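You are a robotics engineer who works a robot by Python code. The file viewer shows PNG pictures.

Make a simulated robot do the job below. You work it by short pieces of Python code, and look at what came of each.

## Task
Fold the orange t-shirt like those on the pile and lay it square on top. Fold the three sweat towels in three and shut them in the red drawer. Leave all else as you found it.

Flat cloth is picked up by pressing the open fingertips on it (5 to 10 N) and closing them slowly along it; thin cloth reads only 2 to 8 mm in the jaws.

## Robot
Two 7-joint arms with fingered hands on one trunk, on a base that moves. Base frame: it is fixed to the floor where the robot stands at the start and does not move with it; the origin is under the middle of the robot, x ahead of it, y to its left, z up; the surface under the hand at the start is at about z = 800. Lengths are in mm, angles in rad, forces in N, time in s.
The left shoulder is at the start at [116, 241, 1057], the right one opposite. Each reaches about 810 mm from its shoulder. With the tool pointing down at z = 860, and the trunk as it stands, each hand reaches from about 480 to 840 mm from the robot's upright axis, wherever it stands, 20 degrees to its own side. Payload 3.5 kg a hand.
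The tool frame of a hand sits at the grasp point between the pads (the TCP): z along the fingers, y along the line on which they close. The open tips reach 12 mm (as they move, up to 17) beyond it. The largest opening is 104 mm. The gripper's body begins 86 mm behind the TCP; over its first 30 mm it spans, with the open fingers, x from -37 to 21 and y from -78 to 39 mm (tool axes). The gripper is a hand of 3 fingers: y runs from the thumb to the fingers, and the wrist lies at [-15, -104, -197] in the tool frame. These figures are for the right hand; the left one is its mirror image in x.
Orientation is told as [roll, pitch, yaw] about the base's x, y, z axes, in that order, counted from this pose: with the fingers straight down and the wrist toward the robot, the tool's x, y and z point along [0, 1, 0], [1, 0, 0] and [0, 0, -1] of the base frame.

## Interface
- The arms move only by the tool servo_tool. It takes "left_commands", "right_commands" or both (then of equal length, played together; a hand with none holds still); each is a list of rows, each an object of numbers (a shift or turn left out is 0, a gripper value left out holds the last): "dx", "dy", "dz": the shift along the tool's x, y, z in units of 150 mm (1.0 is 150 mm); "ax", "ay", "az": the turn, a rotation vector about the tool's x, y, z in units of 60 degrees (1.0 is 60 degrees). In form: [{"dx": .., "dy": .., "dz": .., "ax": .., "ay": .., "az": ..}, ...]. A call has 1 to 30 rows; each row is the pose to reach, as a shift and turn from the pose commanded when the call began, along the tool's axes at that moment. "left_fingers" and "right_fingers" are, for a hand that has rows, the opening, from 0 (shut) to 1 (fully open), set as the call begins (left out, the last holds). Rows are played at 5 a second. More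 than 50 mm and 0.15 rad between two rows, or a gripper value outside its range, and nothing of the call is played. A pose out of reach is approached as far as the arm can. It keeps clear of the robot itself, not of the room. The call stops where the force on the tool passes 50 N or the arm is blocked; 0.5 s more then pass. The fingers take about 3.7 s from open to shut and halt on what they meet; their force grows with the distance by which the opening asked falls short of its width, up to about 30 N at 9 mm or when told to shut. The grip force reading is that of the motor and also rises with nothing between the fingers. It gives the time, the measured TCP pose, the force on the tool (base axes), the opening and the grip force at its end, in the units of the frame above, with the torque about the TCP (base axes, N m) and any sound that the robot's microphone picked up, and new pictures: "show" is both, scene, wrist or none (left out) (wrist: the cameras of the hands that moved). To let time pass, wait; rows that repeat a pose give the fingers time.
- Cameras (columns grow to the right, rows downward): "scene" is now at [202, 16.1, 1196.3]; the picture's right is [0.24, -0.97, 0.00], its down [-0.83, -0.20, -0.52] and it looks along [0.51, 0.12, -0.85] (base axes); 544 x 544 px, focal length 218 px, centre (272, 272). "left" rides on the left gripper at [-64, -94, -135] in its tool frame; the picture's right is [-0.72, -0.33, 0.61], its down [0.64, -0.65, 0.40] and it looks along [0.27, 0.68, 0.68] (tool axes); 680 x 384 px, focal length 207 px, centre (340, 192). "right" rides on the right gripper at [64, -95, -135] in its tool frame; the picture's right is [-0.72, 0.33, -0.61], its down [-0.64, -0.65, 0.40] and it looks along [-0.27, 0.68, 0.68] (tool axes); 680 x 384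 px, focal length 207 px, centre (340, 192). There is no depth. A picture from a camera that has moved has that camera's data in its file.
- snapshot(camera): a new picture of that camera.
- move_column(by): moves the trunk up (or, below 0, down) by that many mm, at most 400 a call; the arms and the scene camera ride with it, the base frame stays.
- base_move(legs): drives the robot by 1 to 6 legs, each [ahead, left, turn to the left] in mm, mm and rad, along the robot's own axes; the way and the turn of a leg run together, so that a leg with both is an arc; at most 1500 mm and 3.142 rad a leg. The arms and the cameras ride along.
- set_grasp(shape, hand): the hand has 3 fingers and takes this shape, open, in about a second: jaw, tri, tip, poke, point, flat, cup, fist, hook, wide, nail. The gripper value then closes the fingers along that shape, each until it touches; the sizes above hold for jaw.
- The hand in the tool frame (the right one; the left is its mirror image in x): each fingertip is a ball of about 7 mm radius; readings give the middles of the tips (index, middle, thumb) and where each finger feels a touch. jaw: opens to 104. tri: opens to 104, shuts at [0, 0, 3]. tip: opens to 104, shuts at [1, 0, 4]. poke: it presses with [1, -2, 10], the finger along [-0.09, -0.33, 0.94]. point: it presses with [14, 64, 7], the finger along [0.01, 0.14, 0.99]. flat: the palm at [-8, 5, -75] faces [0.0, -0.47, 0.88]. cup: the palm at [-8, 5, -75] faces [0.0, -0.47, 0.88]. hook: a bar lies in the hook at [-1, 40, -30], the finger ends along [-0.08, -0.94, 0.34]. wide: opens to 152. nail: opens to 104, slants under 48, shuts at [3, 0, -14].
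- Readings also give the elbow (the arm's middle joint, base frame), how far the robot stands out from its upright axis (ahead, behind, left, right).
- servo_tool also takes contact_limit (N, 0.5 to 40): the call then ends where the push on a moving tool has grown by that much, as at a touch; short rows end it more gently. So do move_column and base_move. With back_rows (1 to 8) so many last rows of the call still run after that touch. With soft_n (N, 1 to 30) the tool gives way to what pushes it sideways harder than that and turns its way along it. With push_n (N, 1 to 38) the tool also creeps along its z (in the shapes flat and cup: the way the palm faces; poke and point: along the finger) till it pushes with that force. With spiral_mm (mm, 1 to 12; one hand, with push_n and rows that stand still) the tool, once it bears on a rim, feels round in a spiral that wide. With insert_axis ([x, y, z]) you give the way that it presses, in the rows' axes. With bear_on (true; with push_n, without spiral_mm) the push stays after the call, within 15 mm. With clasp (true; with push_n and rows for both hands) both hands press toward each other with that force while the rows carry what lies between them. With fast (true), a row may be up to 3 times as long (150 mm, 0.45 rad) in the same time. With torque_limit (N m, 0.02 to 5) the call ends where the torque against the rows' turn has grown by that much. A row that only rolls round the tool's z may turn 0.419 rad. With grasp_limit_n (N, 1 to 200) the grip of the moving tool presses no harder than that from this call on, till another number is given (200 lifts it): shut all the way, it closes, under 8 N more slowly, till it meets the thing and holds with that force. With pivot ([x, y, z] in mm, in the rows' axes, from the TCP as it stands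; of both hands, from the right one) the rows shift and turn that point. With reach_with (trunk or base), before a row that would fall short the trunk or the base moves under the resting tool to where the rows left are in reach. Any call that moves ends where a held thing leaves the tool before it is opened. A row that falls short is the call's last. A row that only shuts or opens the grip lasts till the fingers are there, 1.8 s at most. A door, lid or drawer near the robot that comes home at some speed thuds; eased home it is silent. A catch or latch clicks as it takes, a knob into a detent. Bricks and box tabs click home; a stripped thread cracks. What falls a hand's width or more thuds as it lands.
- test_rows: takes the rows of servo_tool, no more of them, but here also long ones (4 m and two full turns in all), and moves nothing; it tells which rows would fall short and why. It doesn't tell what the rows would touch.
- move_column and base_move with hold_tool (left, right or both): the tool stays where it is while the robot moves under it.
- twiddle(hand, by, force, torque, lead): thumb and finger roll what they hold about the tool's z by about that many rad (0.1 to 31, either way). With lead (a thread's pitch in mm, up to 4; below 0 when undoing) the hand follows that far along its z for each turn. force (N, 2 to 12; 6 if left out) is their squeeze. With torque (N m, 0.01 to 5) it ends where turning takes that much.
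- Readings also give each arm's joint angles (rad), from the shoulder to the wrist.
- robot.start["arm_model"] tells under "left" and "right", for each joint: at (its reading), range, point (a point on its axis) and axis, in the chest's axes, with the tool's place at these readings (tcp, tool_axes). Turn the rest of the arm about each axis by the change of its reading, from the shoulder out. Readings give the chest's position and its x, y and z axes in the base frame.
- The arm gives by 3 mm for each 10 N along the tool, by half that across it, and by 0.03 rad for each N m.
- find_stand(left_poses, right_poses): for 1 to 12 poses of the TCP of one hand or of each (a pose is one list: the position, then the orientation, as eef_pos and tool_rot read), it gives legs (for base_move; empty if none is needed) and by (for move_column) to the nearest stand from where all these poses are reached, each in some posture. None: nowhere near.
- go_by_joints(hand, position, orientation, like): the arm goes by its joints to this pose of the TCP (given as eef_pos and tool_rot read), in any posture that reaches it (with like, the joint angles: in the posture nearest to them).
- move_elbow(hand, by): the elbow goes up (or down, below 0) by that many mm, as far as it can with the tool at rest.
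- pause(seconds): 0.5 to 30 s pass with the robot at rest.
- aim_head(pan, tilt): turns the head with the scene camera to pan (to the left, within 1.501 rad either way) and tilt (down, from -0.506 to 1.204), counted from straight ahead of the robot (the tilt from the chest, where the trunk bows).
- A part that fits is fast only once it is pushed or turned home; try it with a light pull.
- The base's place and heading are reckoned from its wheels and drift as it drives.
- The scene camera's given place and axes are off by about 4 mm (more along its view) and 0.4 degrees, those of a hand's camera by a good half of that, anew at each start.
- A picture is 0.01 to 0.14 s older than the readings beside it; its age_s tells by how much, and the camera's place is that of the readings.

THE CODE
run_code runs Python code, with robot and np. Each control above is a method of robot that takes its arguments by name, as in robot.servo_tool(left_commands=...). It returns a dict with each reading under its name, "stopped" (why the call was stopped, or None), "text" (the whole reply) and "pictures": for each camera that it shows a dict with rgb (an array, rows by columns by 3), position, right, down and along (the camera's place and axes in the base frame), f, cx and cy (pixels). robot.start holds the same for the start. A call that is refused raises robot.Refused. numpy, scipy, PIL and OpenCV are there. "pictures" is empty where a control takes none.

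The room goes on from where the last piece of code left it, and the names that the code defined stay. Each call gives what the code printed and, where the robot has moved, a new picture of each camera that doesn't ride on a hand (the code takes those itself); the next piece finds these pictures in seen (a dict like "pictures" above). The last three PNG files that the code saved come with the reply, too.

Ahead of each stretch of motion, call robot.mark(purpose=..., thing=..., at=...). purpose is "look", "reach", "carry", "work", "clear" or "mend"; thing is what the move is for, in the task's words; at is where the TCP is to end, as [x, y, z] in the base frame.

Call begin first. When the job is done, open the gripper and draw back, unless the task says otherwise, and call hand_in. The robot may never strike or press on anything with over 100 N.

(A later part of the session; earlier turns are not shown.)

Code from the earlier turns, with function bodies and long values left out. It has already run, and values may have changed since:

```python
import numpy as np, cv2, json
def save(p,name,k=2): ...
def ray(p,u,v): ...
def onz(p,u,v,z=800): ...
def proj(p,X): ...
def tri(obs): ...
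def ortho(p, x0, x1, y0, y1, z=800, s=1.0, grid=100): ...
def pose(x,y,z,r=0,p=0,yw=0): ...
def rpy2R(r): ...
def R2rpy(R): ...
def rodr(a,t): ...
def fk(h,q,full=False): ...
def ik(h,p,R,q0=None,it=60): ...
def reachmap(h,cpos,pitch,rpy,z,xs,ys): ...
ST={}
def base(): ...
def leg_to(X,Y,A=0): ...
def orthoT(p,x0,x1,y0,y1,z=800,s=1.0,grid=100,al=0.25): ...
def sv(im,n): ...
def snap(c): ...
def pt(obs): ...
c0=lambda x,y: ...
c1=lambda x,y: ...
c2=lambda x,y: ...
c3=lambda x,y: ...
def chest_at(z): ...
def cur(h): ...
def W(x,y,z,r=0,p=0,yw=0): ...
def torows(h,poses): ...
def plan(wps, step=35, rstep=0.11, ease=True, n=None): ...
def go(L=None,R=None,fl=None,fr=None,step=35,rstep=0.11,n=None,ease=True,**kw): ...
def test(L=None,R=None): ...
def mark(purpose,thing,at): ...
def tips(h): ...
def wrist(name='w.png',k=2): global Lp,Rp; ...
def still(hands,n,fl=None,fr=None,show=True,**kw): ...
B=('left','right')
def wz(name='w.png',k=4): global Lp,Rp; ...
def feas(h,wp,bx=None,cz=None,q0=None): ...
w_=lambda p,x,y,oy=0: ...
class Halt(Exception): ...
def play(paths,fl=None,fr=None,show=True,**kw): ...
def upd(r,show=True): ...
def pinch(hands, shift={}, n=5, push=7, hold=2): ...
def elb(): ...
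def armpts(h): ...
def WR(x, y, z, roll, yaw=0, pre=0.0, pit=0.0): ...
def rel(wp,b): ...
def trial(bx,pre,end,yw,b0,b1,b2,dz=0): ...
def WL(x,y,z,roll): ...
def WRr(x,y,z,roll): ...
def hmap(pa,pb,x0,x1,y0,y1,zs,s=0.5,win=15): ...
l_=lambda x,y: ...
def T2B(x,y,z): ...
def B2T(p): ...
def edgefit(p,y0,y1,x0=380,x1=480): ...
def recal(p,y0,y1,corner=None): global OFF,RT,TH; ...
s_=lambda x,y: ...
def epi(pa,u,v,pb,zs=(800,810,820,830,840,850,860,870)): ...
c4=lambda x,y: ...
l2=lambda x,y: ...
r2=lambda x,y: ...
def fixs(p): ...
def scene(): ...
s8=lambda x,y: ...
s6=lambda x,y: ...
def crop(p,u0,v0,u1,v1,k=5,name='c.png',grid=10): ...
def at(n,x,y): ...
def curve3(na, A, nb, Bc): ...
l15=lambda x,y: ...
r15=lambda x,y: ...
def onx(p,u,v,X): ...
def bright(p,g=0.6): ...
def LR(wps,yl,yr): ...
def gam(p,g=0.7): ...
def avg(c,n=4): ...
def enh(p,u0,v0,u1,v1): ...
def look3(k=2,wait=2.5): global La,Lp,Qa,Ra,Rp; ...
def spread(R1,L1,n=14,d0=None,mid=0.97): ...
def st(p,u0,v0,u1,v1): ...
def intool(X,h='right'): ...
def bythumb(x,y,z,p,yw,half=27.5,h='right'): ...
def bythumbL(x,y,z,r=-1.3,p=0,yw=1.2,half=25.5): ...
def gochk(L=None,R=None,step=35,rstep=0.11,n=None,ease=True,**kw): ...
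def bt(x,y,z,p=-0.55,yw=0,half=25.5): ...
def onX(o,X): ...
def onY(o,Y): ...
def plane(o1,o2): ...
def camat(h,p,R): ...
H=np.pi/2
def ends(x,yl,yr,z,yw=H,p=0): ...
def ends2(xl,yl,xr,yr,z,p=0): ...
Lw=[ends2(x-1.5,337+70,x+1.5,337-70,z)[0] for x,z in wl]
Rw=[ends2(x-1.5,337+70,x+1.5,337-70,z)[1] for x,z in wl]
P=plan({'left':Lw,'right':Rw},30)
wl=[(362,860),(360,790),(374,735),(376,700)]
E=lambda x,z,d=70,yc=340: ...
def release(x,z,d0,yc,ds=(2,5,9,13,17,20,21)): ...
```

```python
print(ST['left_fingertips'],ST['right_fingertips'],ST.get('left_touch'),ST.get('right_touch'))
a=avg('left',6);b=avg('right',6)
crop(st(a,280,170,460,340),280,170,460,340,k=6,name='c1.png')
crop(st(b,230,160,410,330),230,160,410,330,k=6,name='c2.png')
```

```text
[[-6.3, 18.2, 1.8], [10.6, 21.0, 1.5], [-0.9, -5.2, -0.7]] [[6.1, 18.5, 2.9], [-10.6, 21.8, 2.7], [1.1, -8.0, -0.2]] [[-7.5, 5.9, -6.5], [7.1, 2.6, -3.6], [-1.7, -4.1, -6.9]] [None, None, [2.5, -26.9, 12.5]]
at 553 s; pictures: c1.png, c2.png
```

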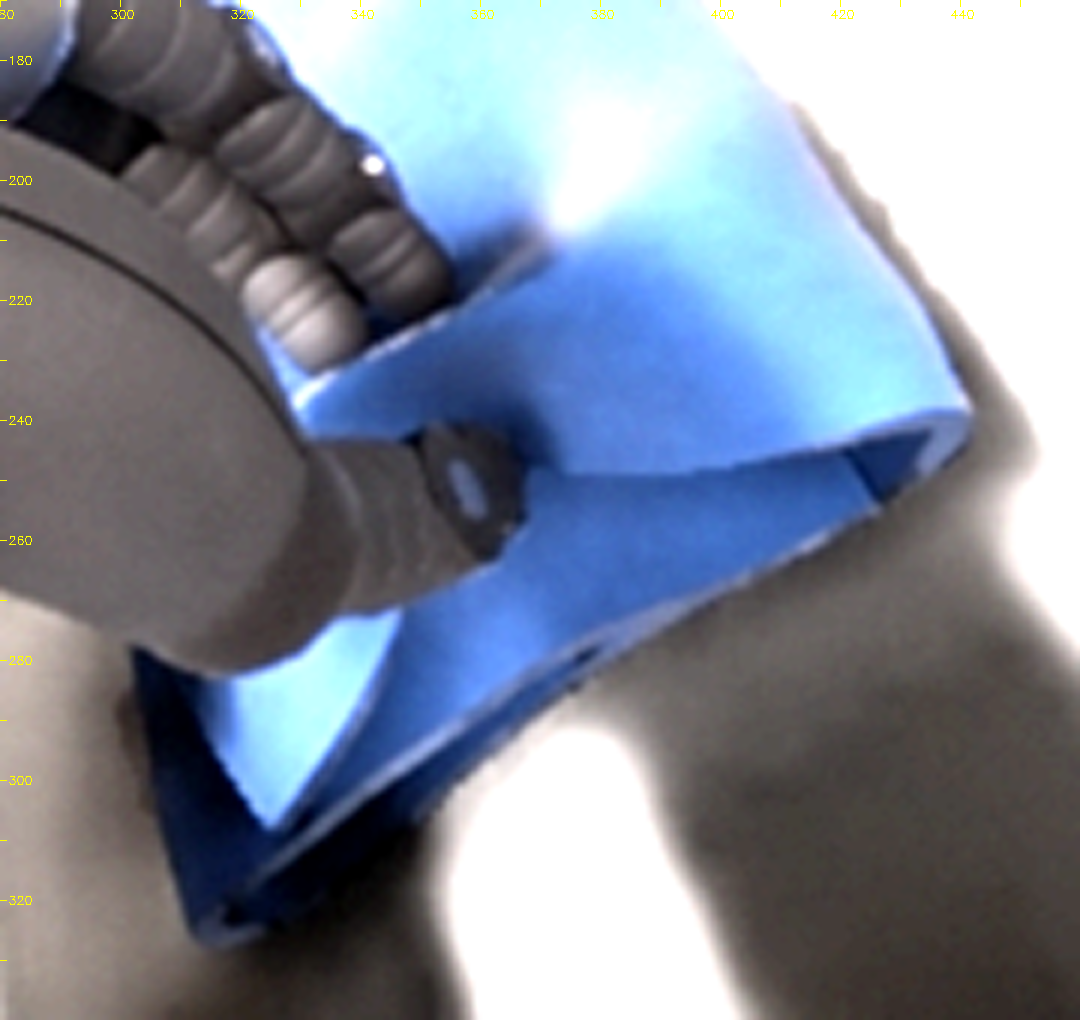

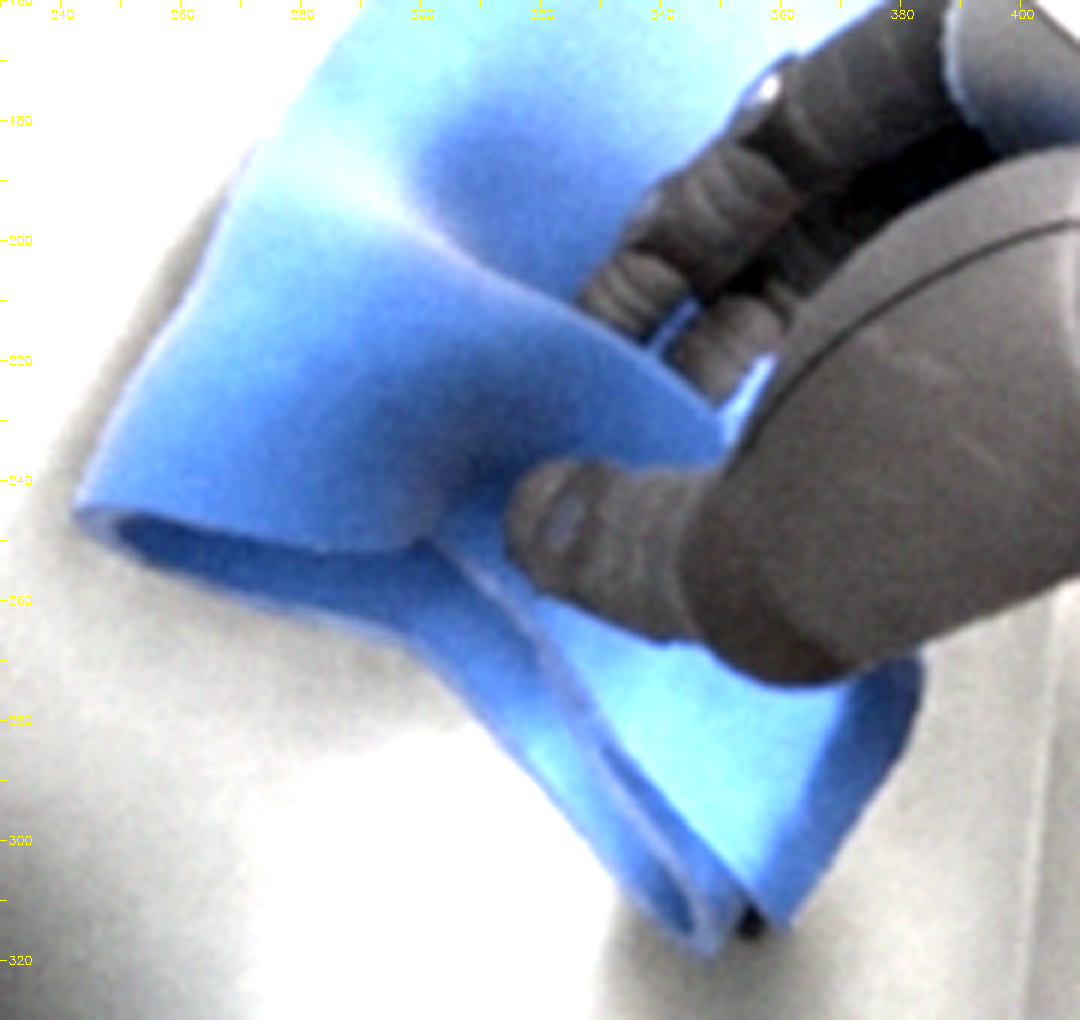

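```python
zs=[(680.5,93),(682,94),(683,95),(684,97),(687,99),(694,100),(708,100),(722,100)]
P={'left':[E(376,z,d,340)[0] for z,d in zs],'right':[E(376,z,d,340)[1] for z,d in zs]}
play(P,fl=0.42,fr=0.42)
print(ST['left_fingertips'],ST['right_fingertips'])
look3(wait=0.5)
```

```text
t 555.3 | l [374.  439.7 721. ] [-0.01  0.   -1.54] F[0.2, -0.4, -0.2] gap 43.2 gf 0 | r [378.7 240.3 721.3] [-0.   0.   1.6] F[0.6, 0.3, -0.1] gap 42.1 gf 0 {'stops so far': 1}
[[-5.8, 28.8, 3.8], [11.2, 29.4, 3.2], [0.4, -29.4, 3.1]] [[5.8, 28.6, 3.7], [-11.3, 28.6, 4.5], [-0.6, -29.1, 3.2]]
at 555 s; pictures: scene, w.png
```

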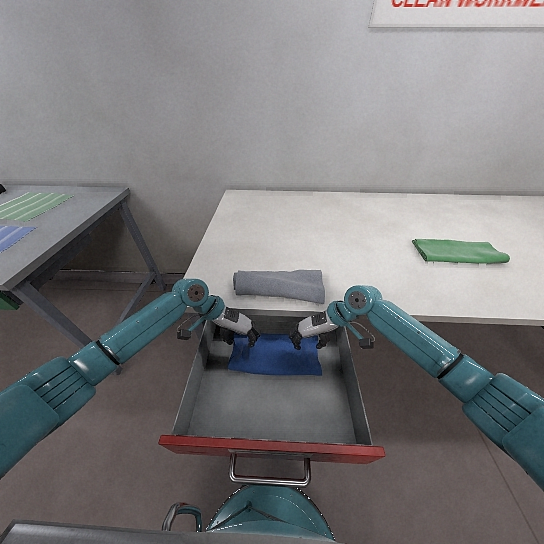

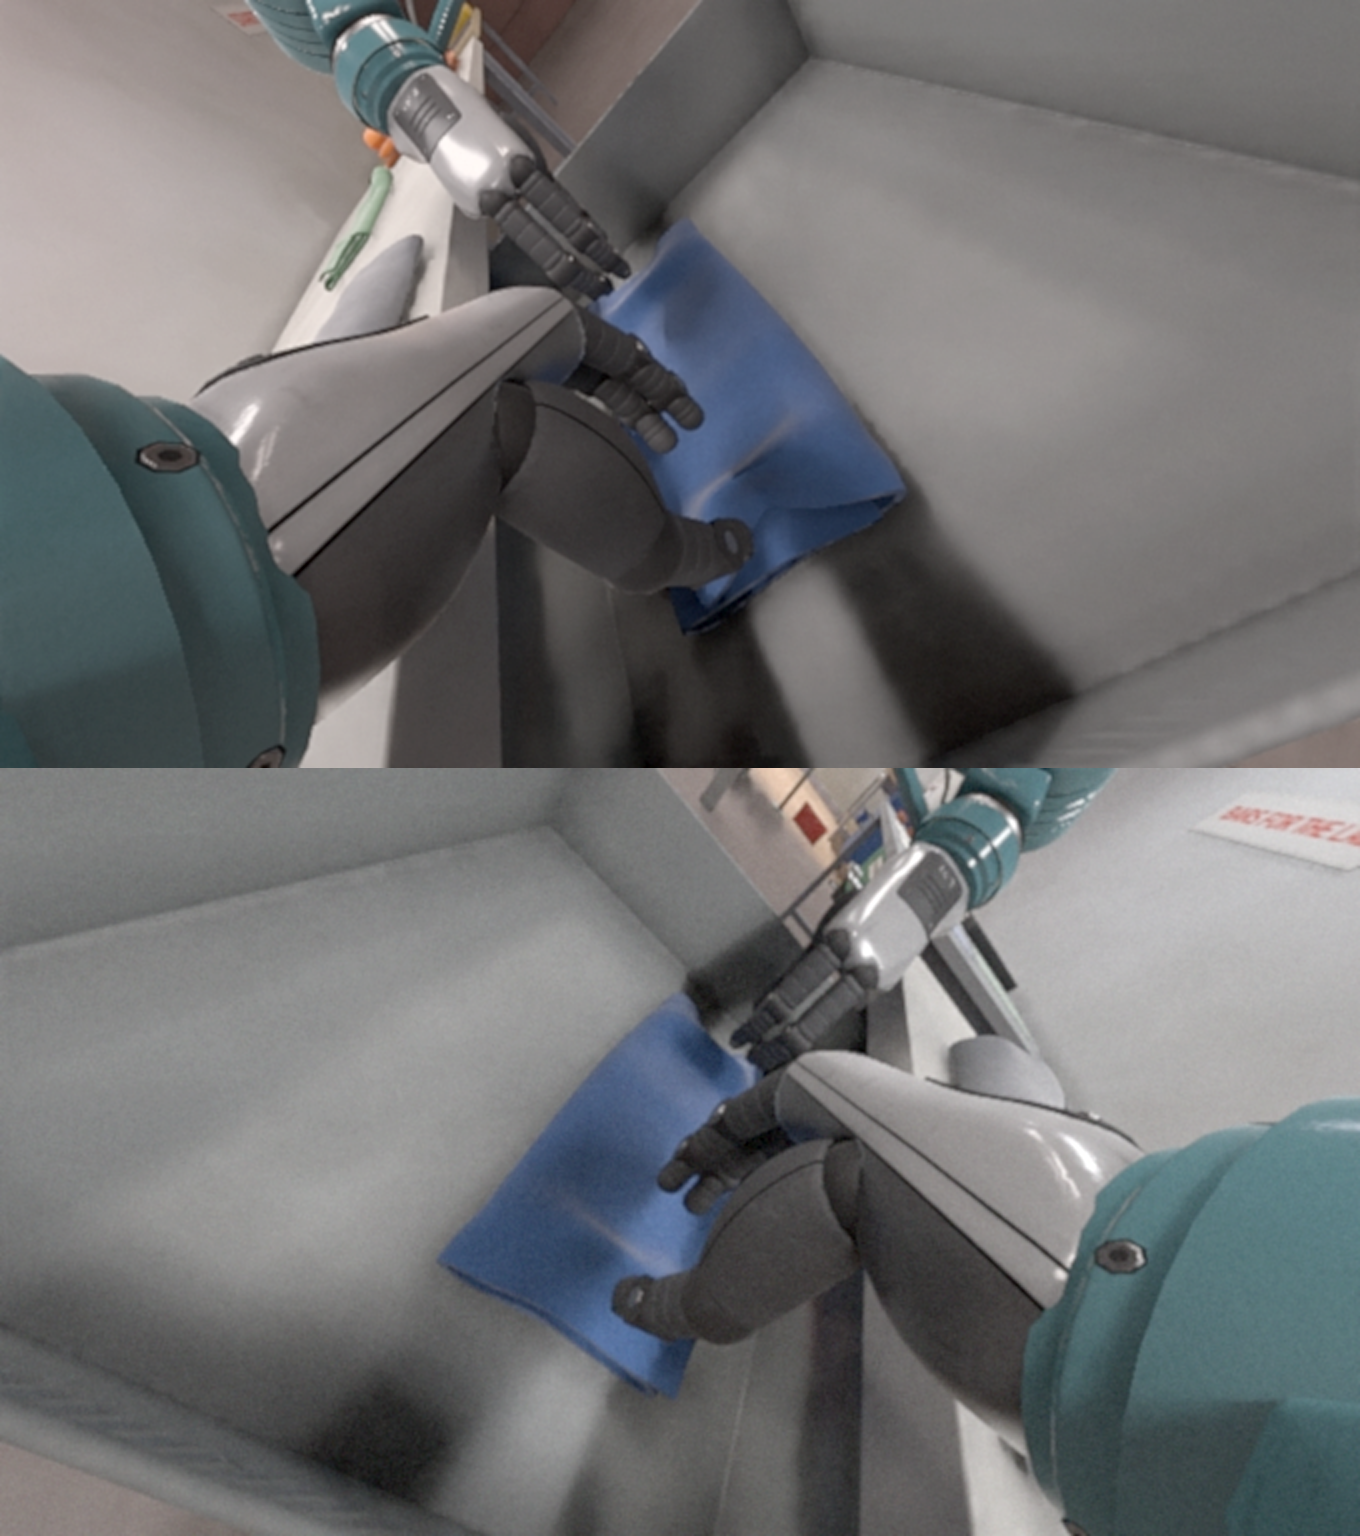

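```python
q=avg('scene',6);a=avg('left',6);b=avg('right',6);Lp=a;Rp=b
sv(np.vstack([orthoT(gam(p,0.55),290,470,170,510,z=665,s=3,grid=20) for p in (q,a,b)]),'o.png')
crop(st(a,320,190,470,330),320,190,470,330,k=7,name='c1.png')
crop(st(q,220,325,330,385),220,325,330,385,k=10,name='c0.png')
```

```text
at 555 s; pictures: o.png, c1.png, c0.png
```

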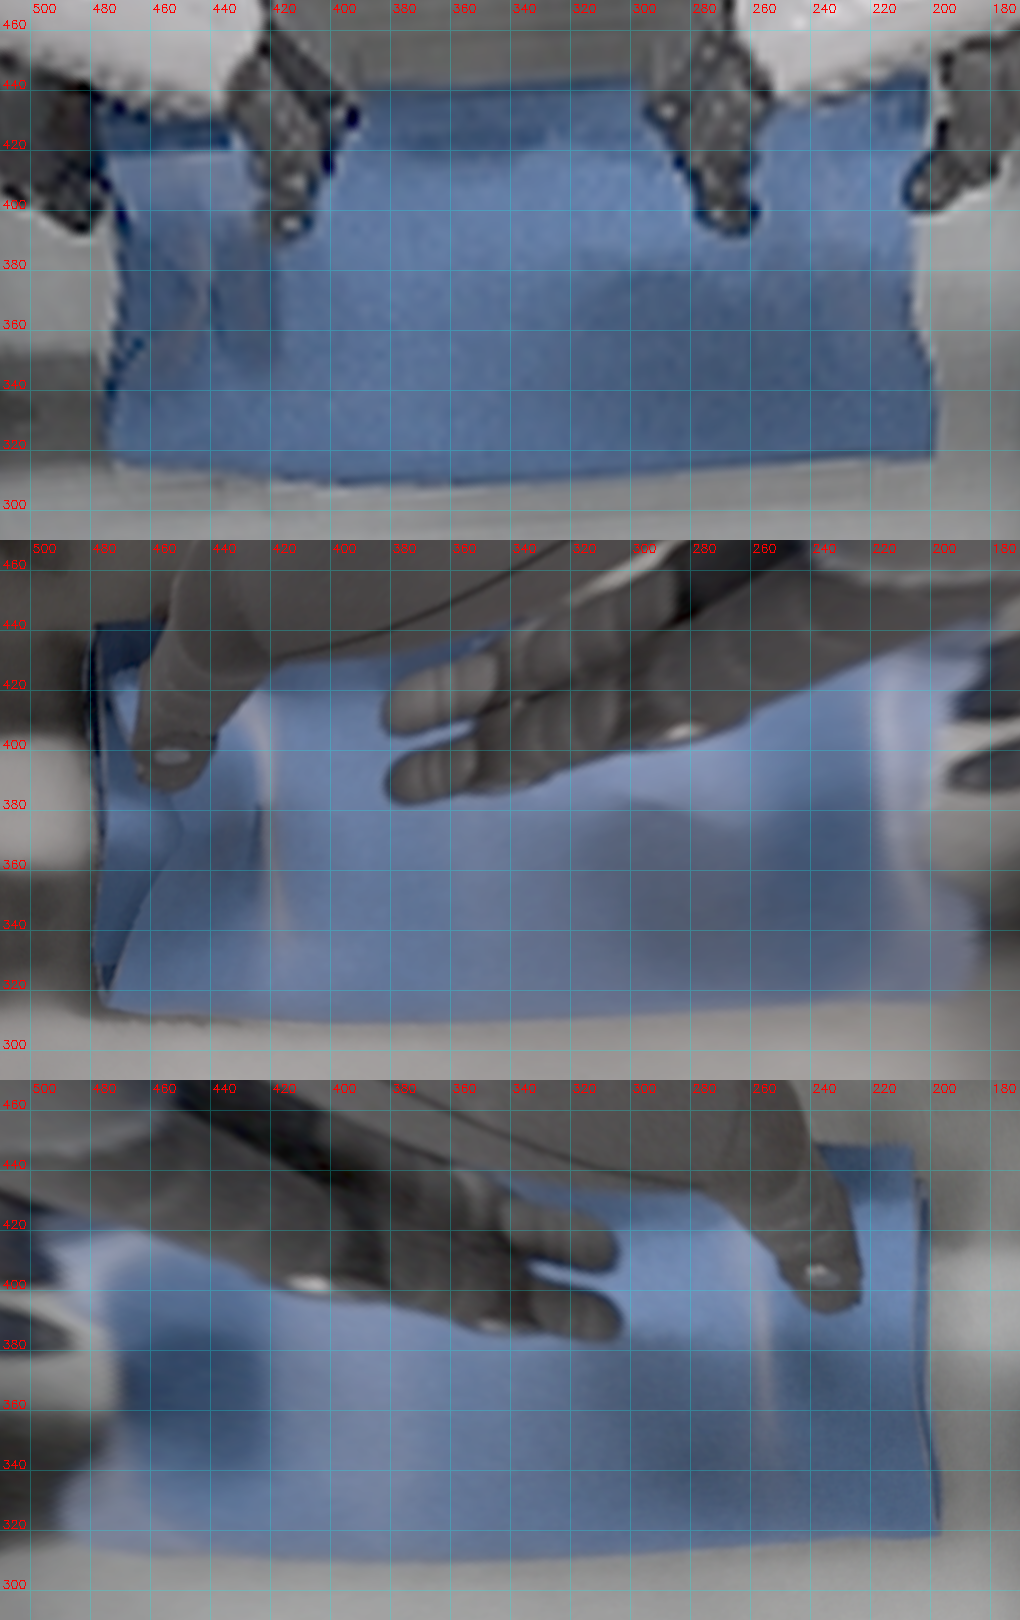

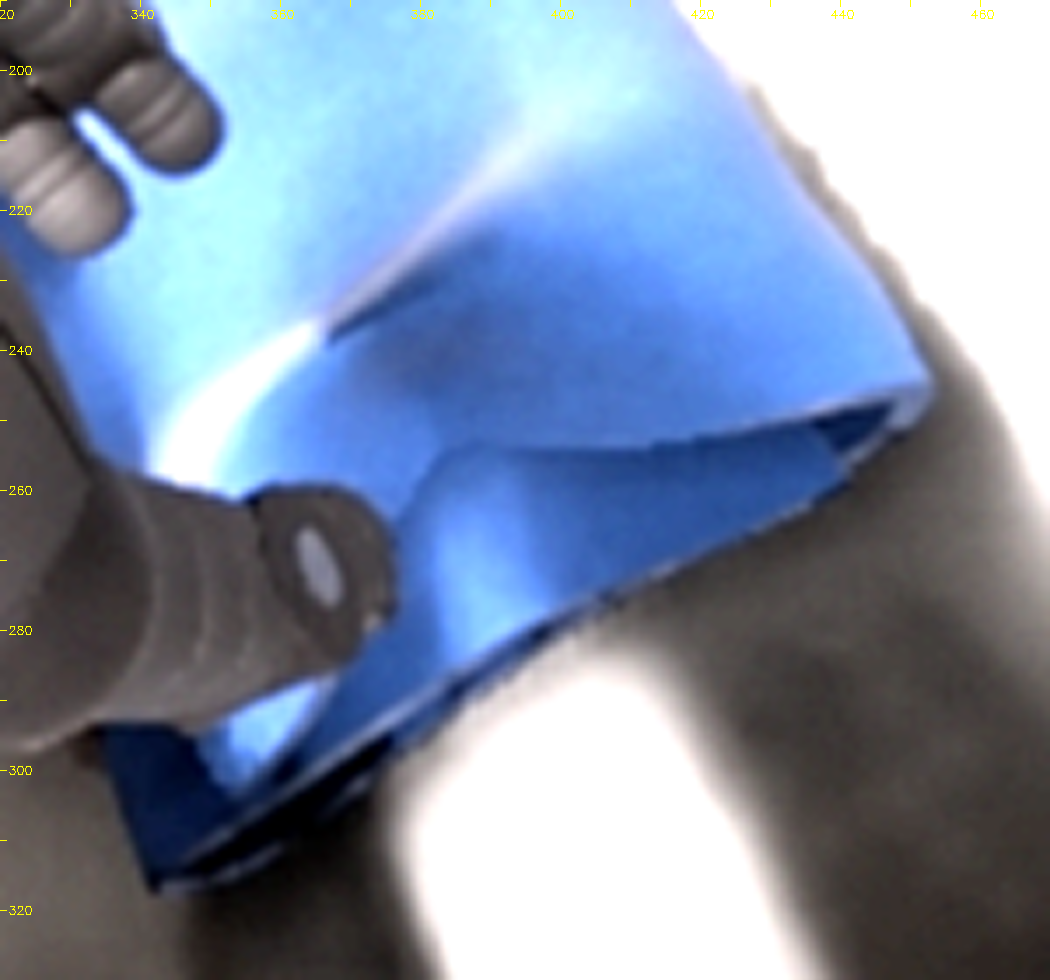

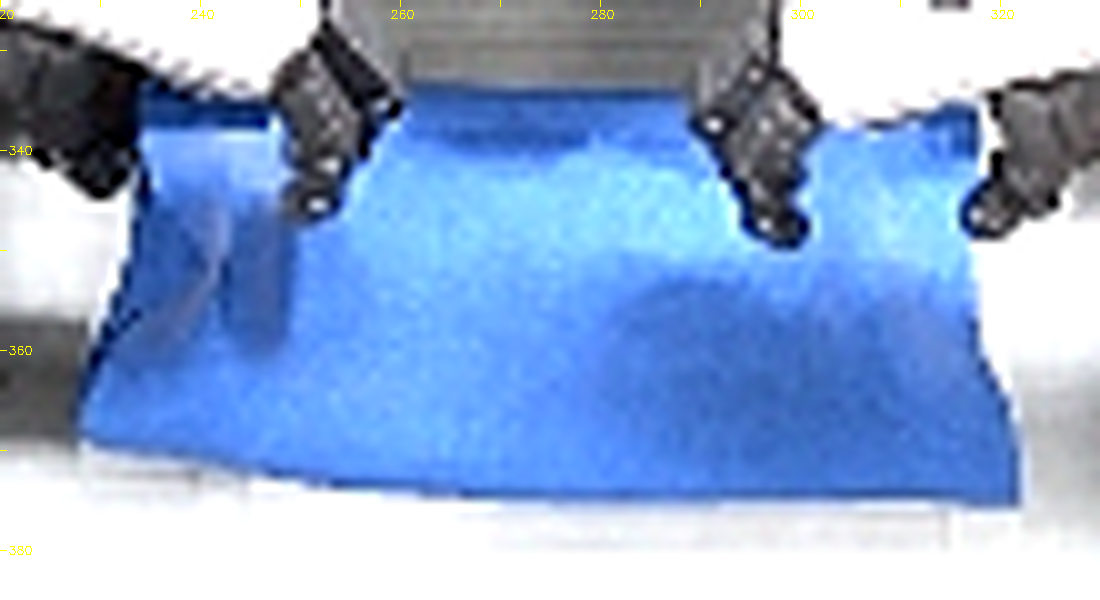

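```python
mark('work','smooth the blue sweat towel',(370,446,682))
a_=0.026
Lw=[W(370,y,z,0,-0.12,-H+a_) for y,z in [(424,703),(418,690),(420,682),(424,680),(431,680),(438,680),(445,680.5),(450,686),(452,702),(452,722)]]
Rw=[W(378,y,z,0,-0.12,H+a_) for y,z in [(246,703),(250,690),(249,682),(247,680),(243,680),(239,680),(235,680.5),(232,686),(230,702),(230,722)]]
test(Lw,Rw)
play({'left':Lw,'right':Rw})
look3(wait=0.5)
```

```text
every row is in reach
left fingertips at the last pose, as now bent (base frame): [[484.0, 252.0, 722.0], [500.0, 246.0, 722.0], [511.0, 304.0, 716.0]]
right fingertips at the last pose, as now bent (base frame): [[428.0, 98.0, 722.0], [444.0, 92.0, 722.0], [413.0, 41.0, 716.0]]
t 557.8 | l [370.  452.  721.5] [ 0.01 -0.12 -1.55] F[-0.1, 0.0, -0.3] gap 43.2 gf 0 | r [377.4 229.5 722.3] [ 0.   -0.12  1.6 ] F[0.2, 0.4, -0.4] gap 43.2 gf 0 {'stops so far': 1}
at 558 s; pictures: scene, w.png
```

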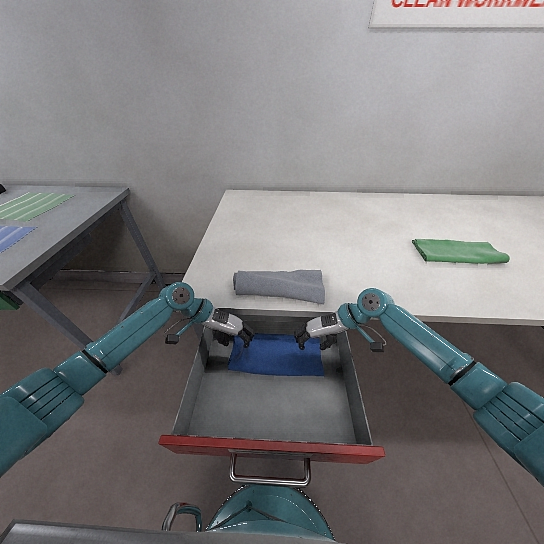

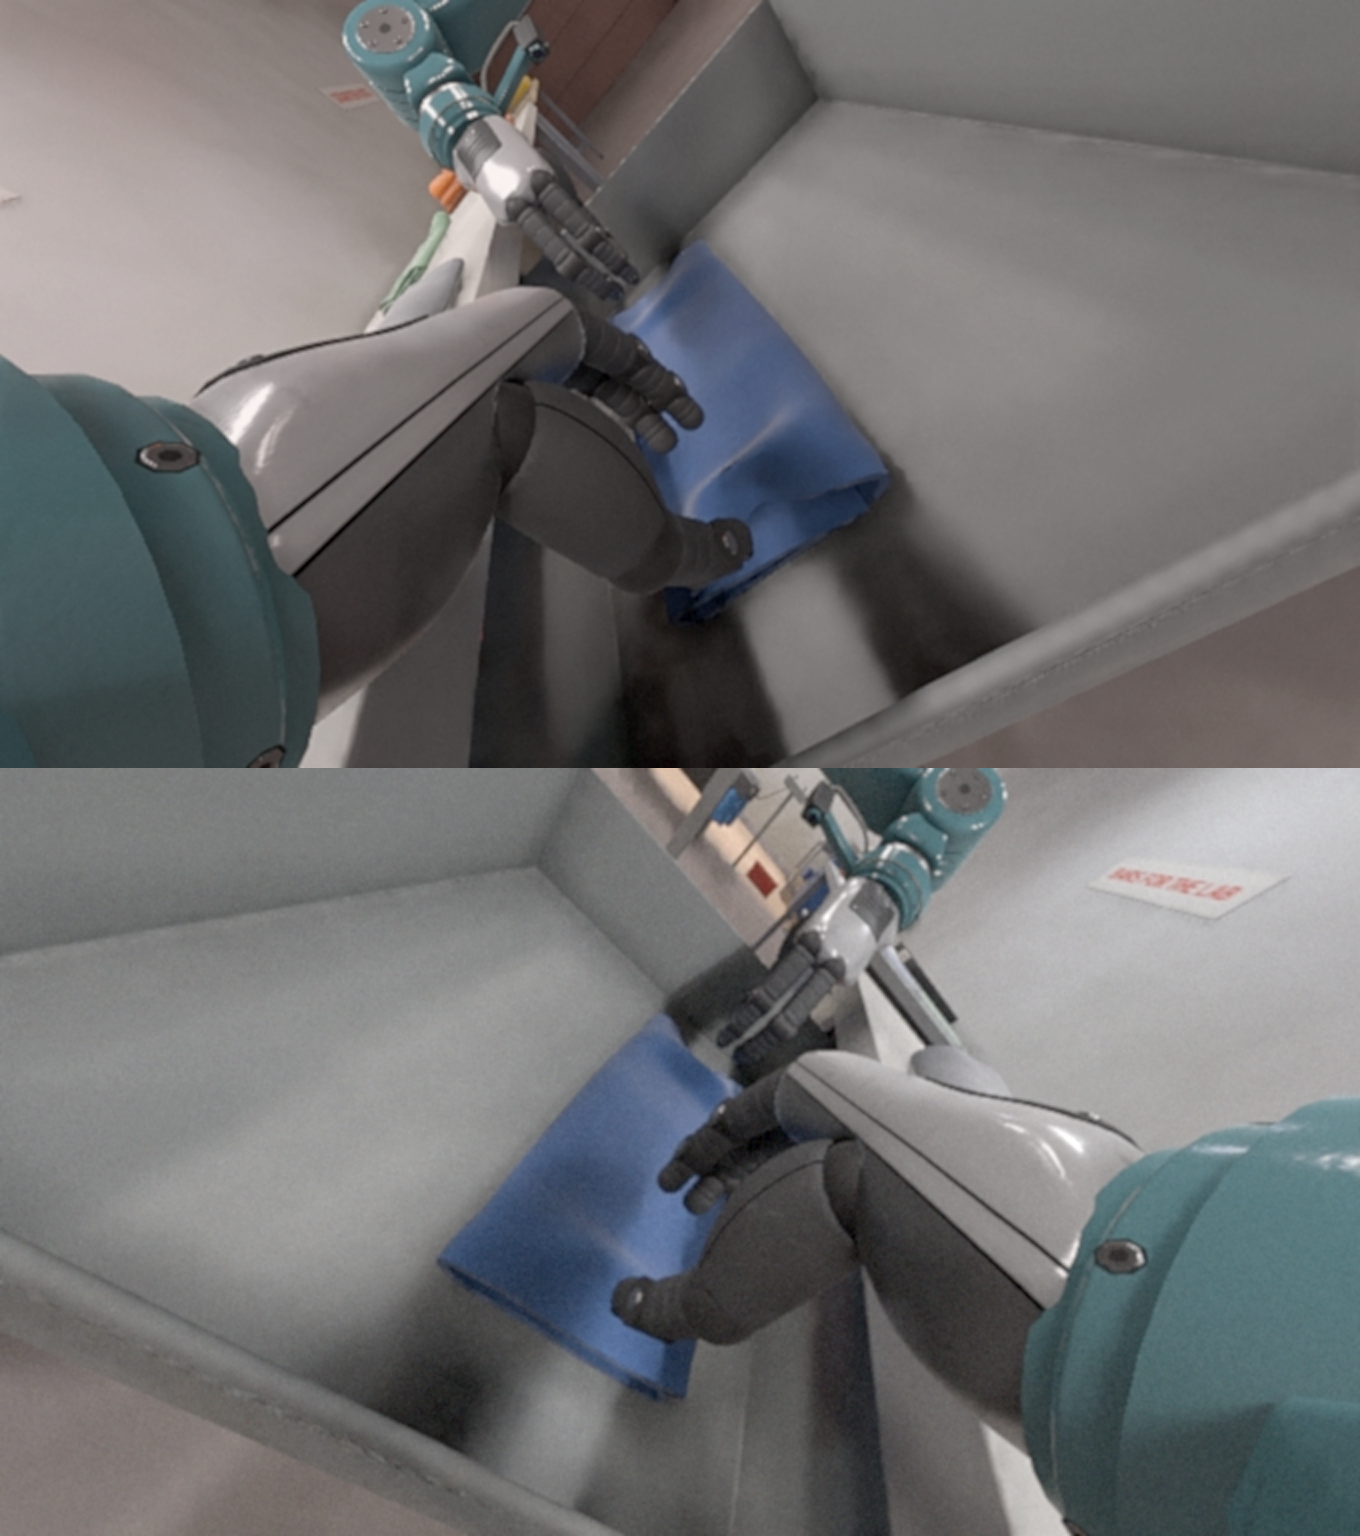

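```python
q=avg('scene',6);a=avg('left',6);b=avg('right',6);Lp=a;Rp=b
sv(np.vstack([orthoT(gam(p,0.55),290,470,170,510,z=665,s=3,grid=20) for p in (q,a)]),'o.png')
crop(st(a,320,190,470,330),320,190,470,330,k=7,name='c1.png')
```

```text
at 558 s; pictures: o.png, c1.png
```

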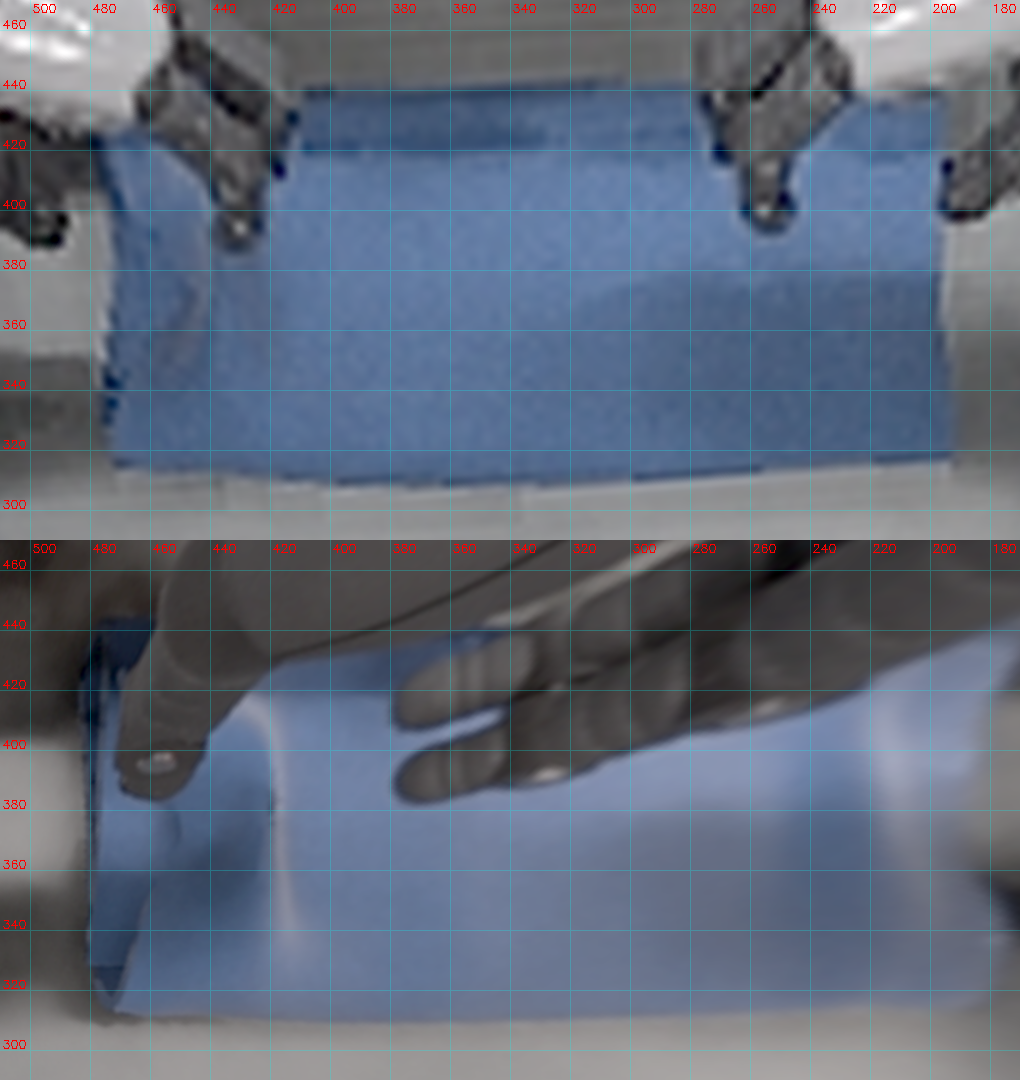

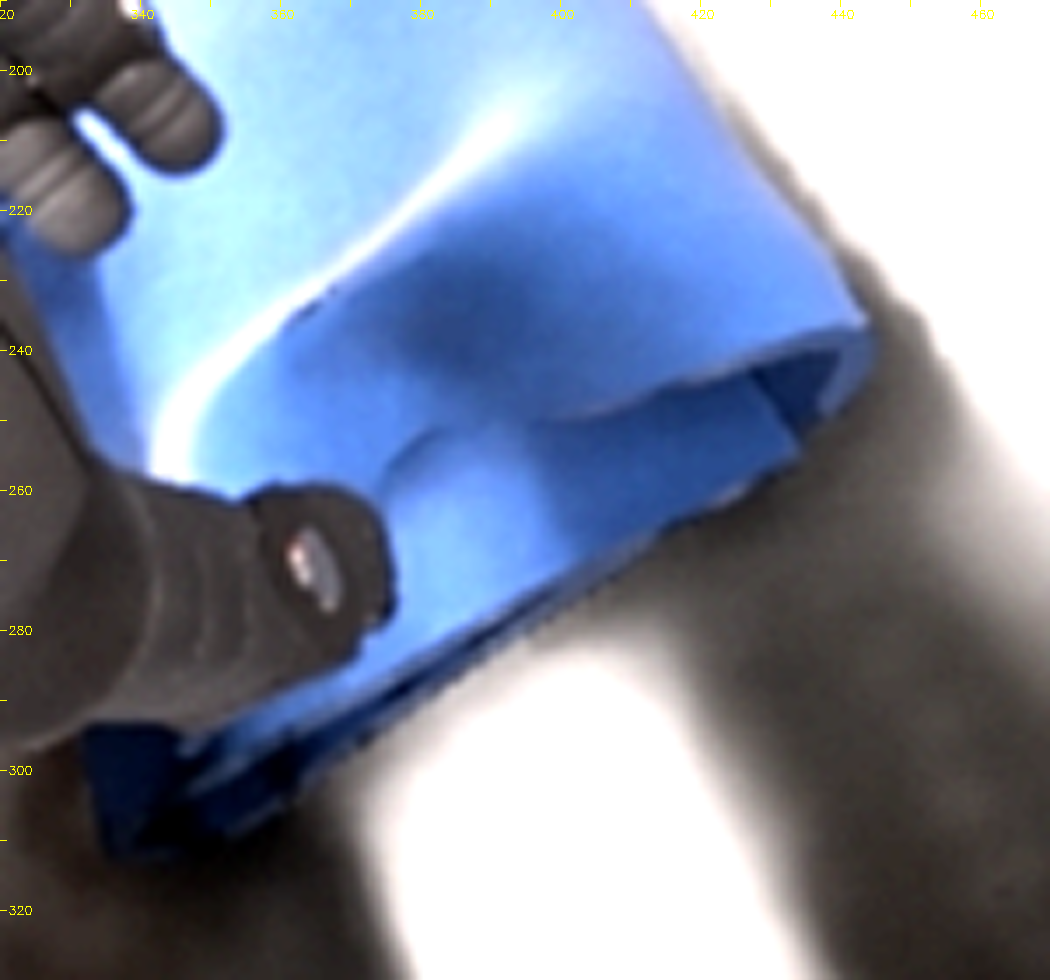

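```python
mark('work','smooth the blue sweat towel',(371,470,679))
Lw=[W(366,452,726,0,-0.06,-0.8),W(370,455,712,0,0,-0.1),W(371,453,683,0,0,0)]
Rw=[W(377,245,715,0,-0.06,H+a_),W(377,262,700,0,0,H+a_),W(377,266,681,0,0,H+a_)]
gochk(Lw,Rw,fl=0.36,rstep=0.13)
still(B,2,push_n=5)
print(tips('left').round(1))
look3(wait=0.2)
```

```text
t 561.4 | l [371.  453.  683.6] [-0.01  0.01  0.  ] F[0.1, 0.0, 0.7] gap 38.2 gf 0 | r [377.4 265.9 681.1] [0.  0.  1.6] F[0.5, 0.1, 0.5] gap 43.2 gf 0 {'stops so far': 1}
t 562.1 | l [371.1 453.  681.2] [-0.  0.  0.] F[0.0, -0.2, 0.6] gap 38.2 gf 0 | r [377.5 266.5 677.8] [0.  0.  1.6] F[0.6, -0.2, 1.6] gap 43.5 gf 0 {'stops so far': 1}
[[396.3 446.7 677.9]
 [396.8 463.1 677.1]
 [346.  453.  679.6]]
at 562 s; pictures: scene, w.png
```

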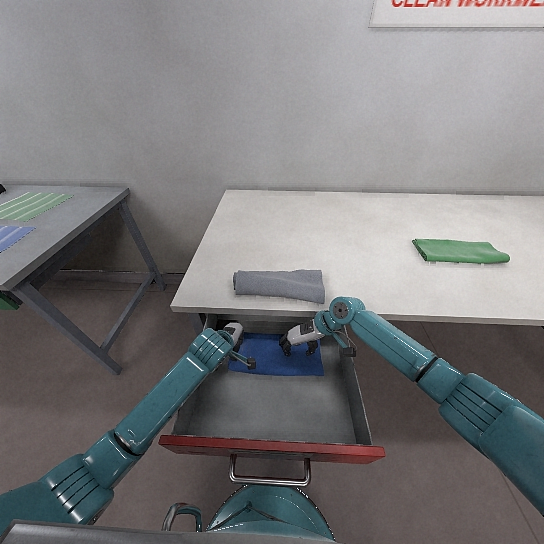

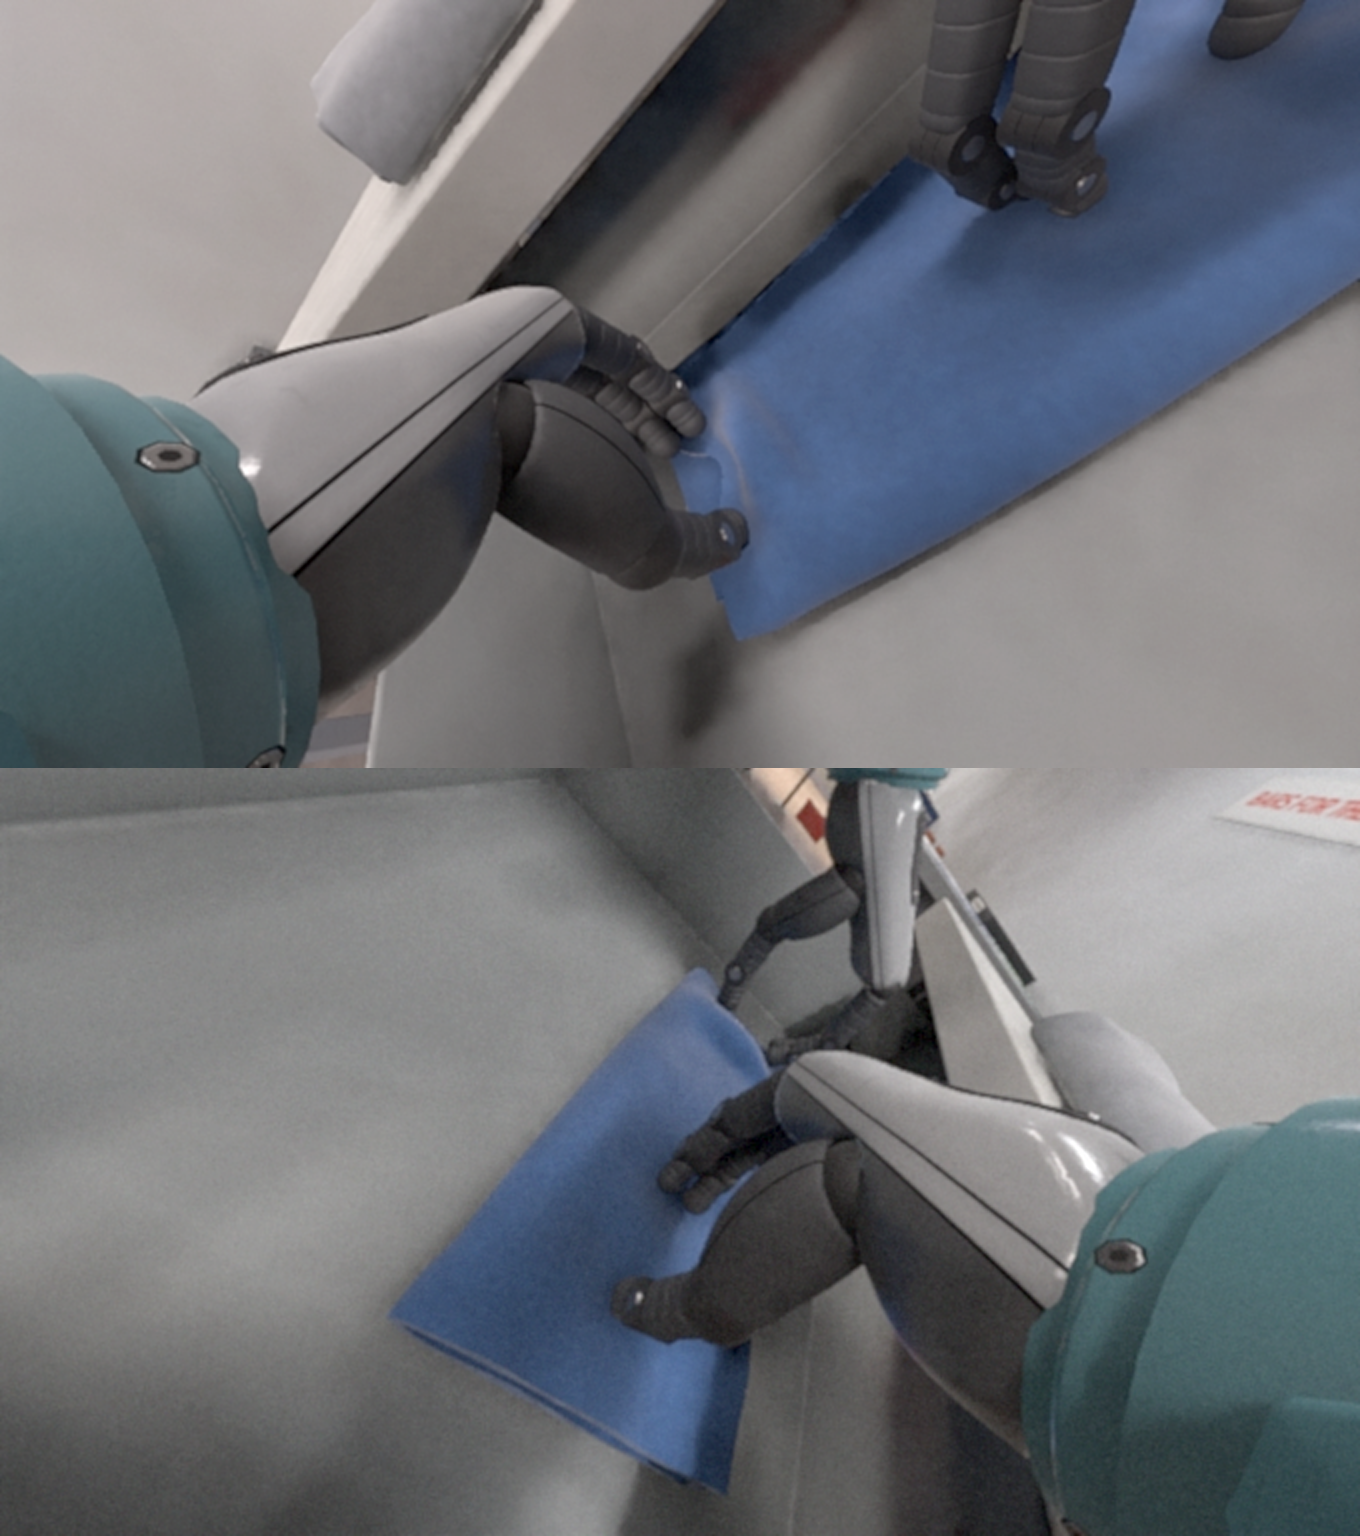

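```python
Lw=[W(371,y,z,0,0,0) for y,z in [(450,677),(449,674.5),(450,674.5),(455,674.5),(461,674.5),(467,674.5),(472,674.5),(474,676),(475,684),(475,700),(475,716)]]
Rw=[W(377,266,z,0,0,H+a_) for z in (674,673,673,673,673,673,673,673,678,694,716)]
play({'left':Lw,'right':Rw})
look3(wait=0.5)
q=avg('scene',6);a=avg('left',6)
sv(np.vstack([orthoT(gam(p,0.55),290,470,170,510,z=665,s=3,grid=20) for p in (q,a)]),'o.png')
```

```text
t 564.8 | l [370.4 475.  715.8] [0. 0. 0.] F[0.3, -0.5, -0.4] gap 37.7 gf 0 | r [376.1 265.5 715.7] [-0.   0.   1.6] F[0.7, 0.1, -0.3] gap 43.7 gf 0 {'stops so far': 1}
at 565 s; pictures: scene, w.png, o.png
```

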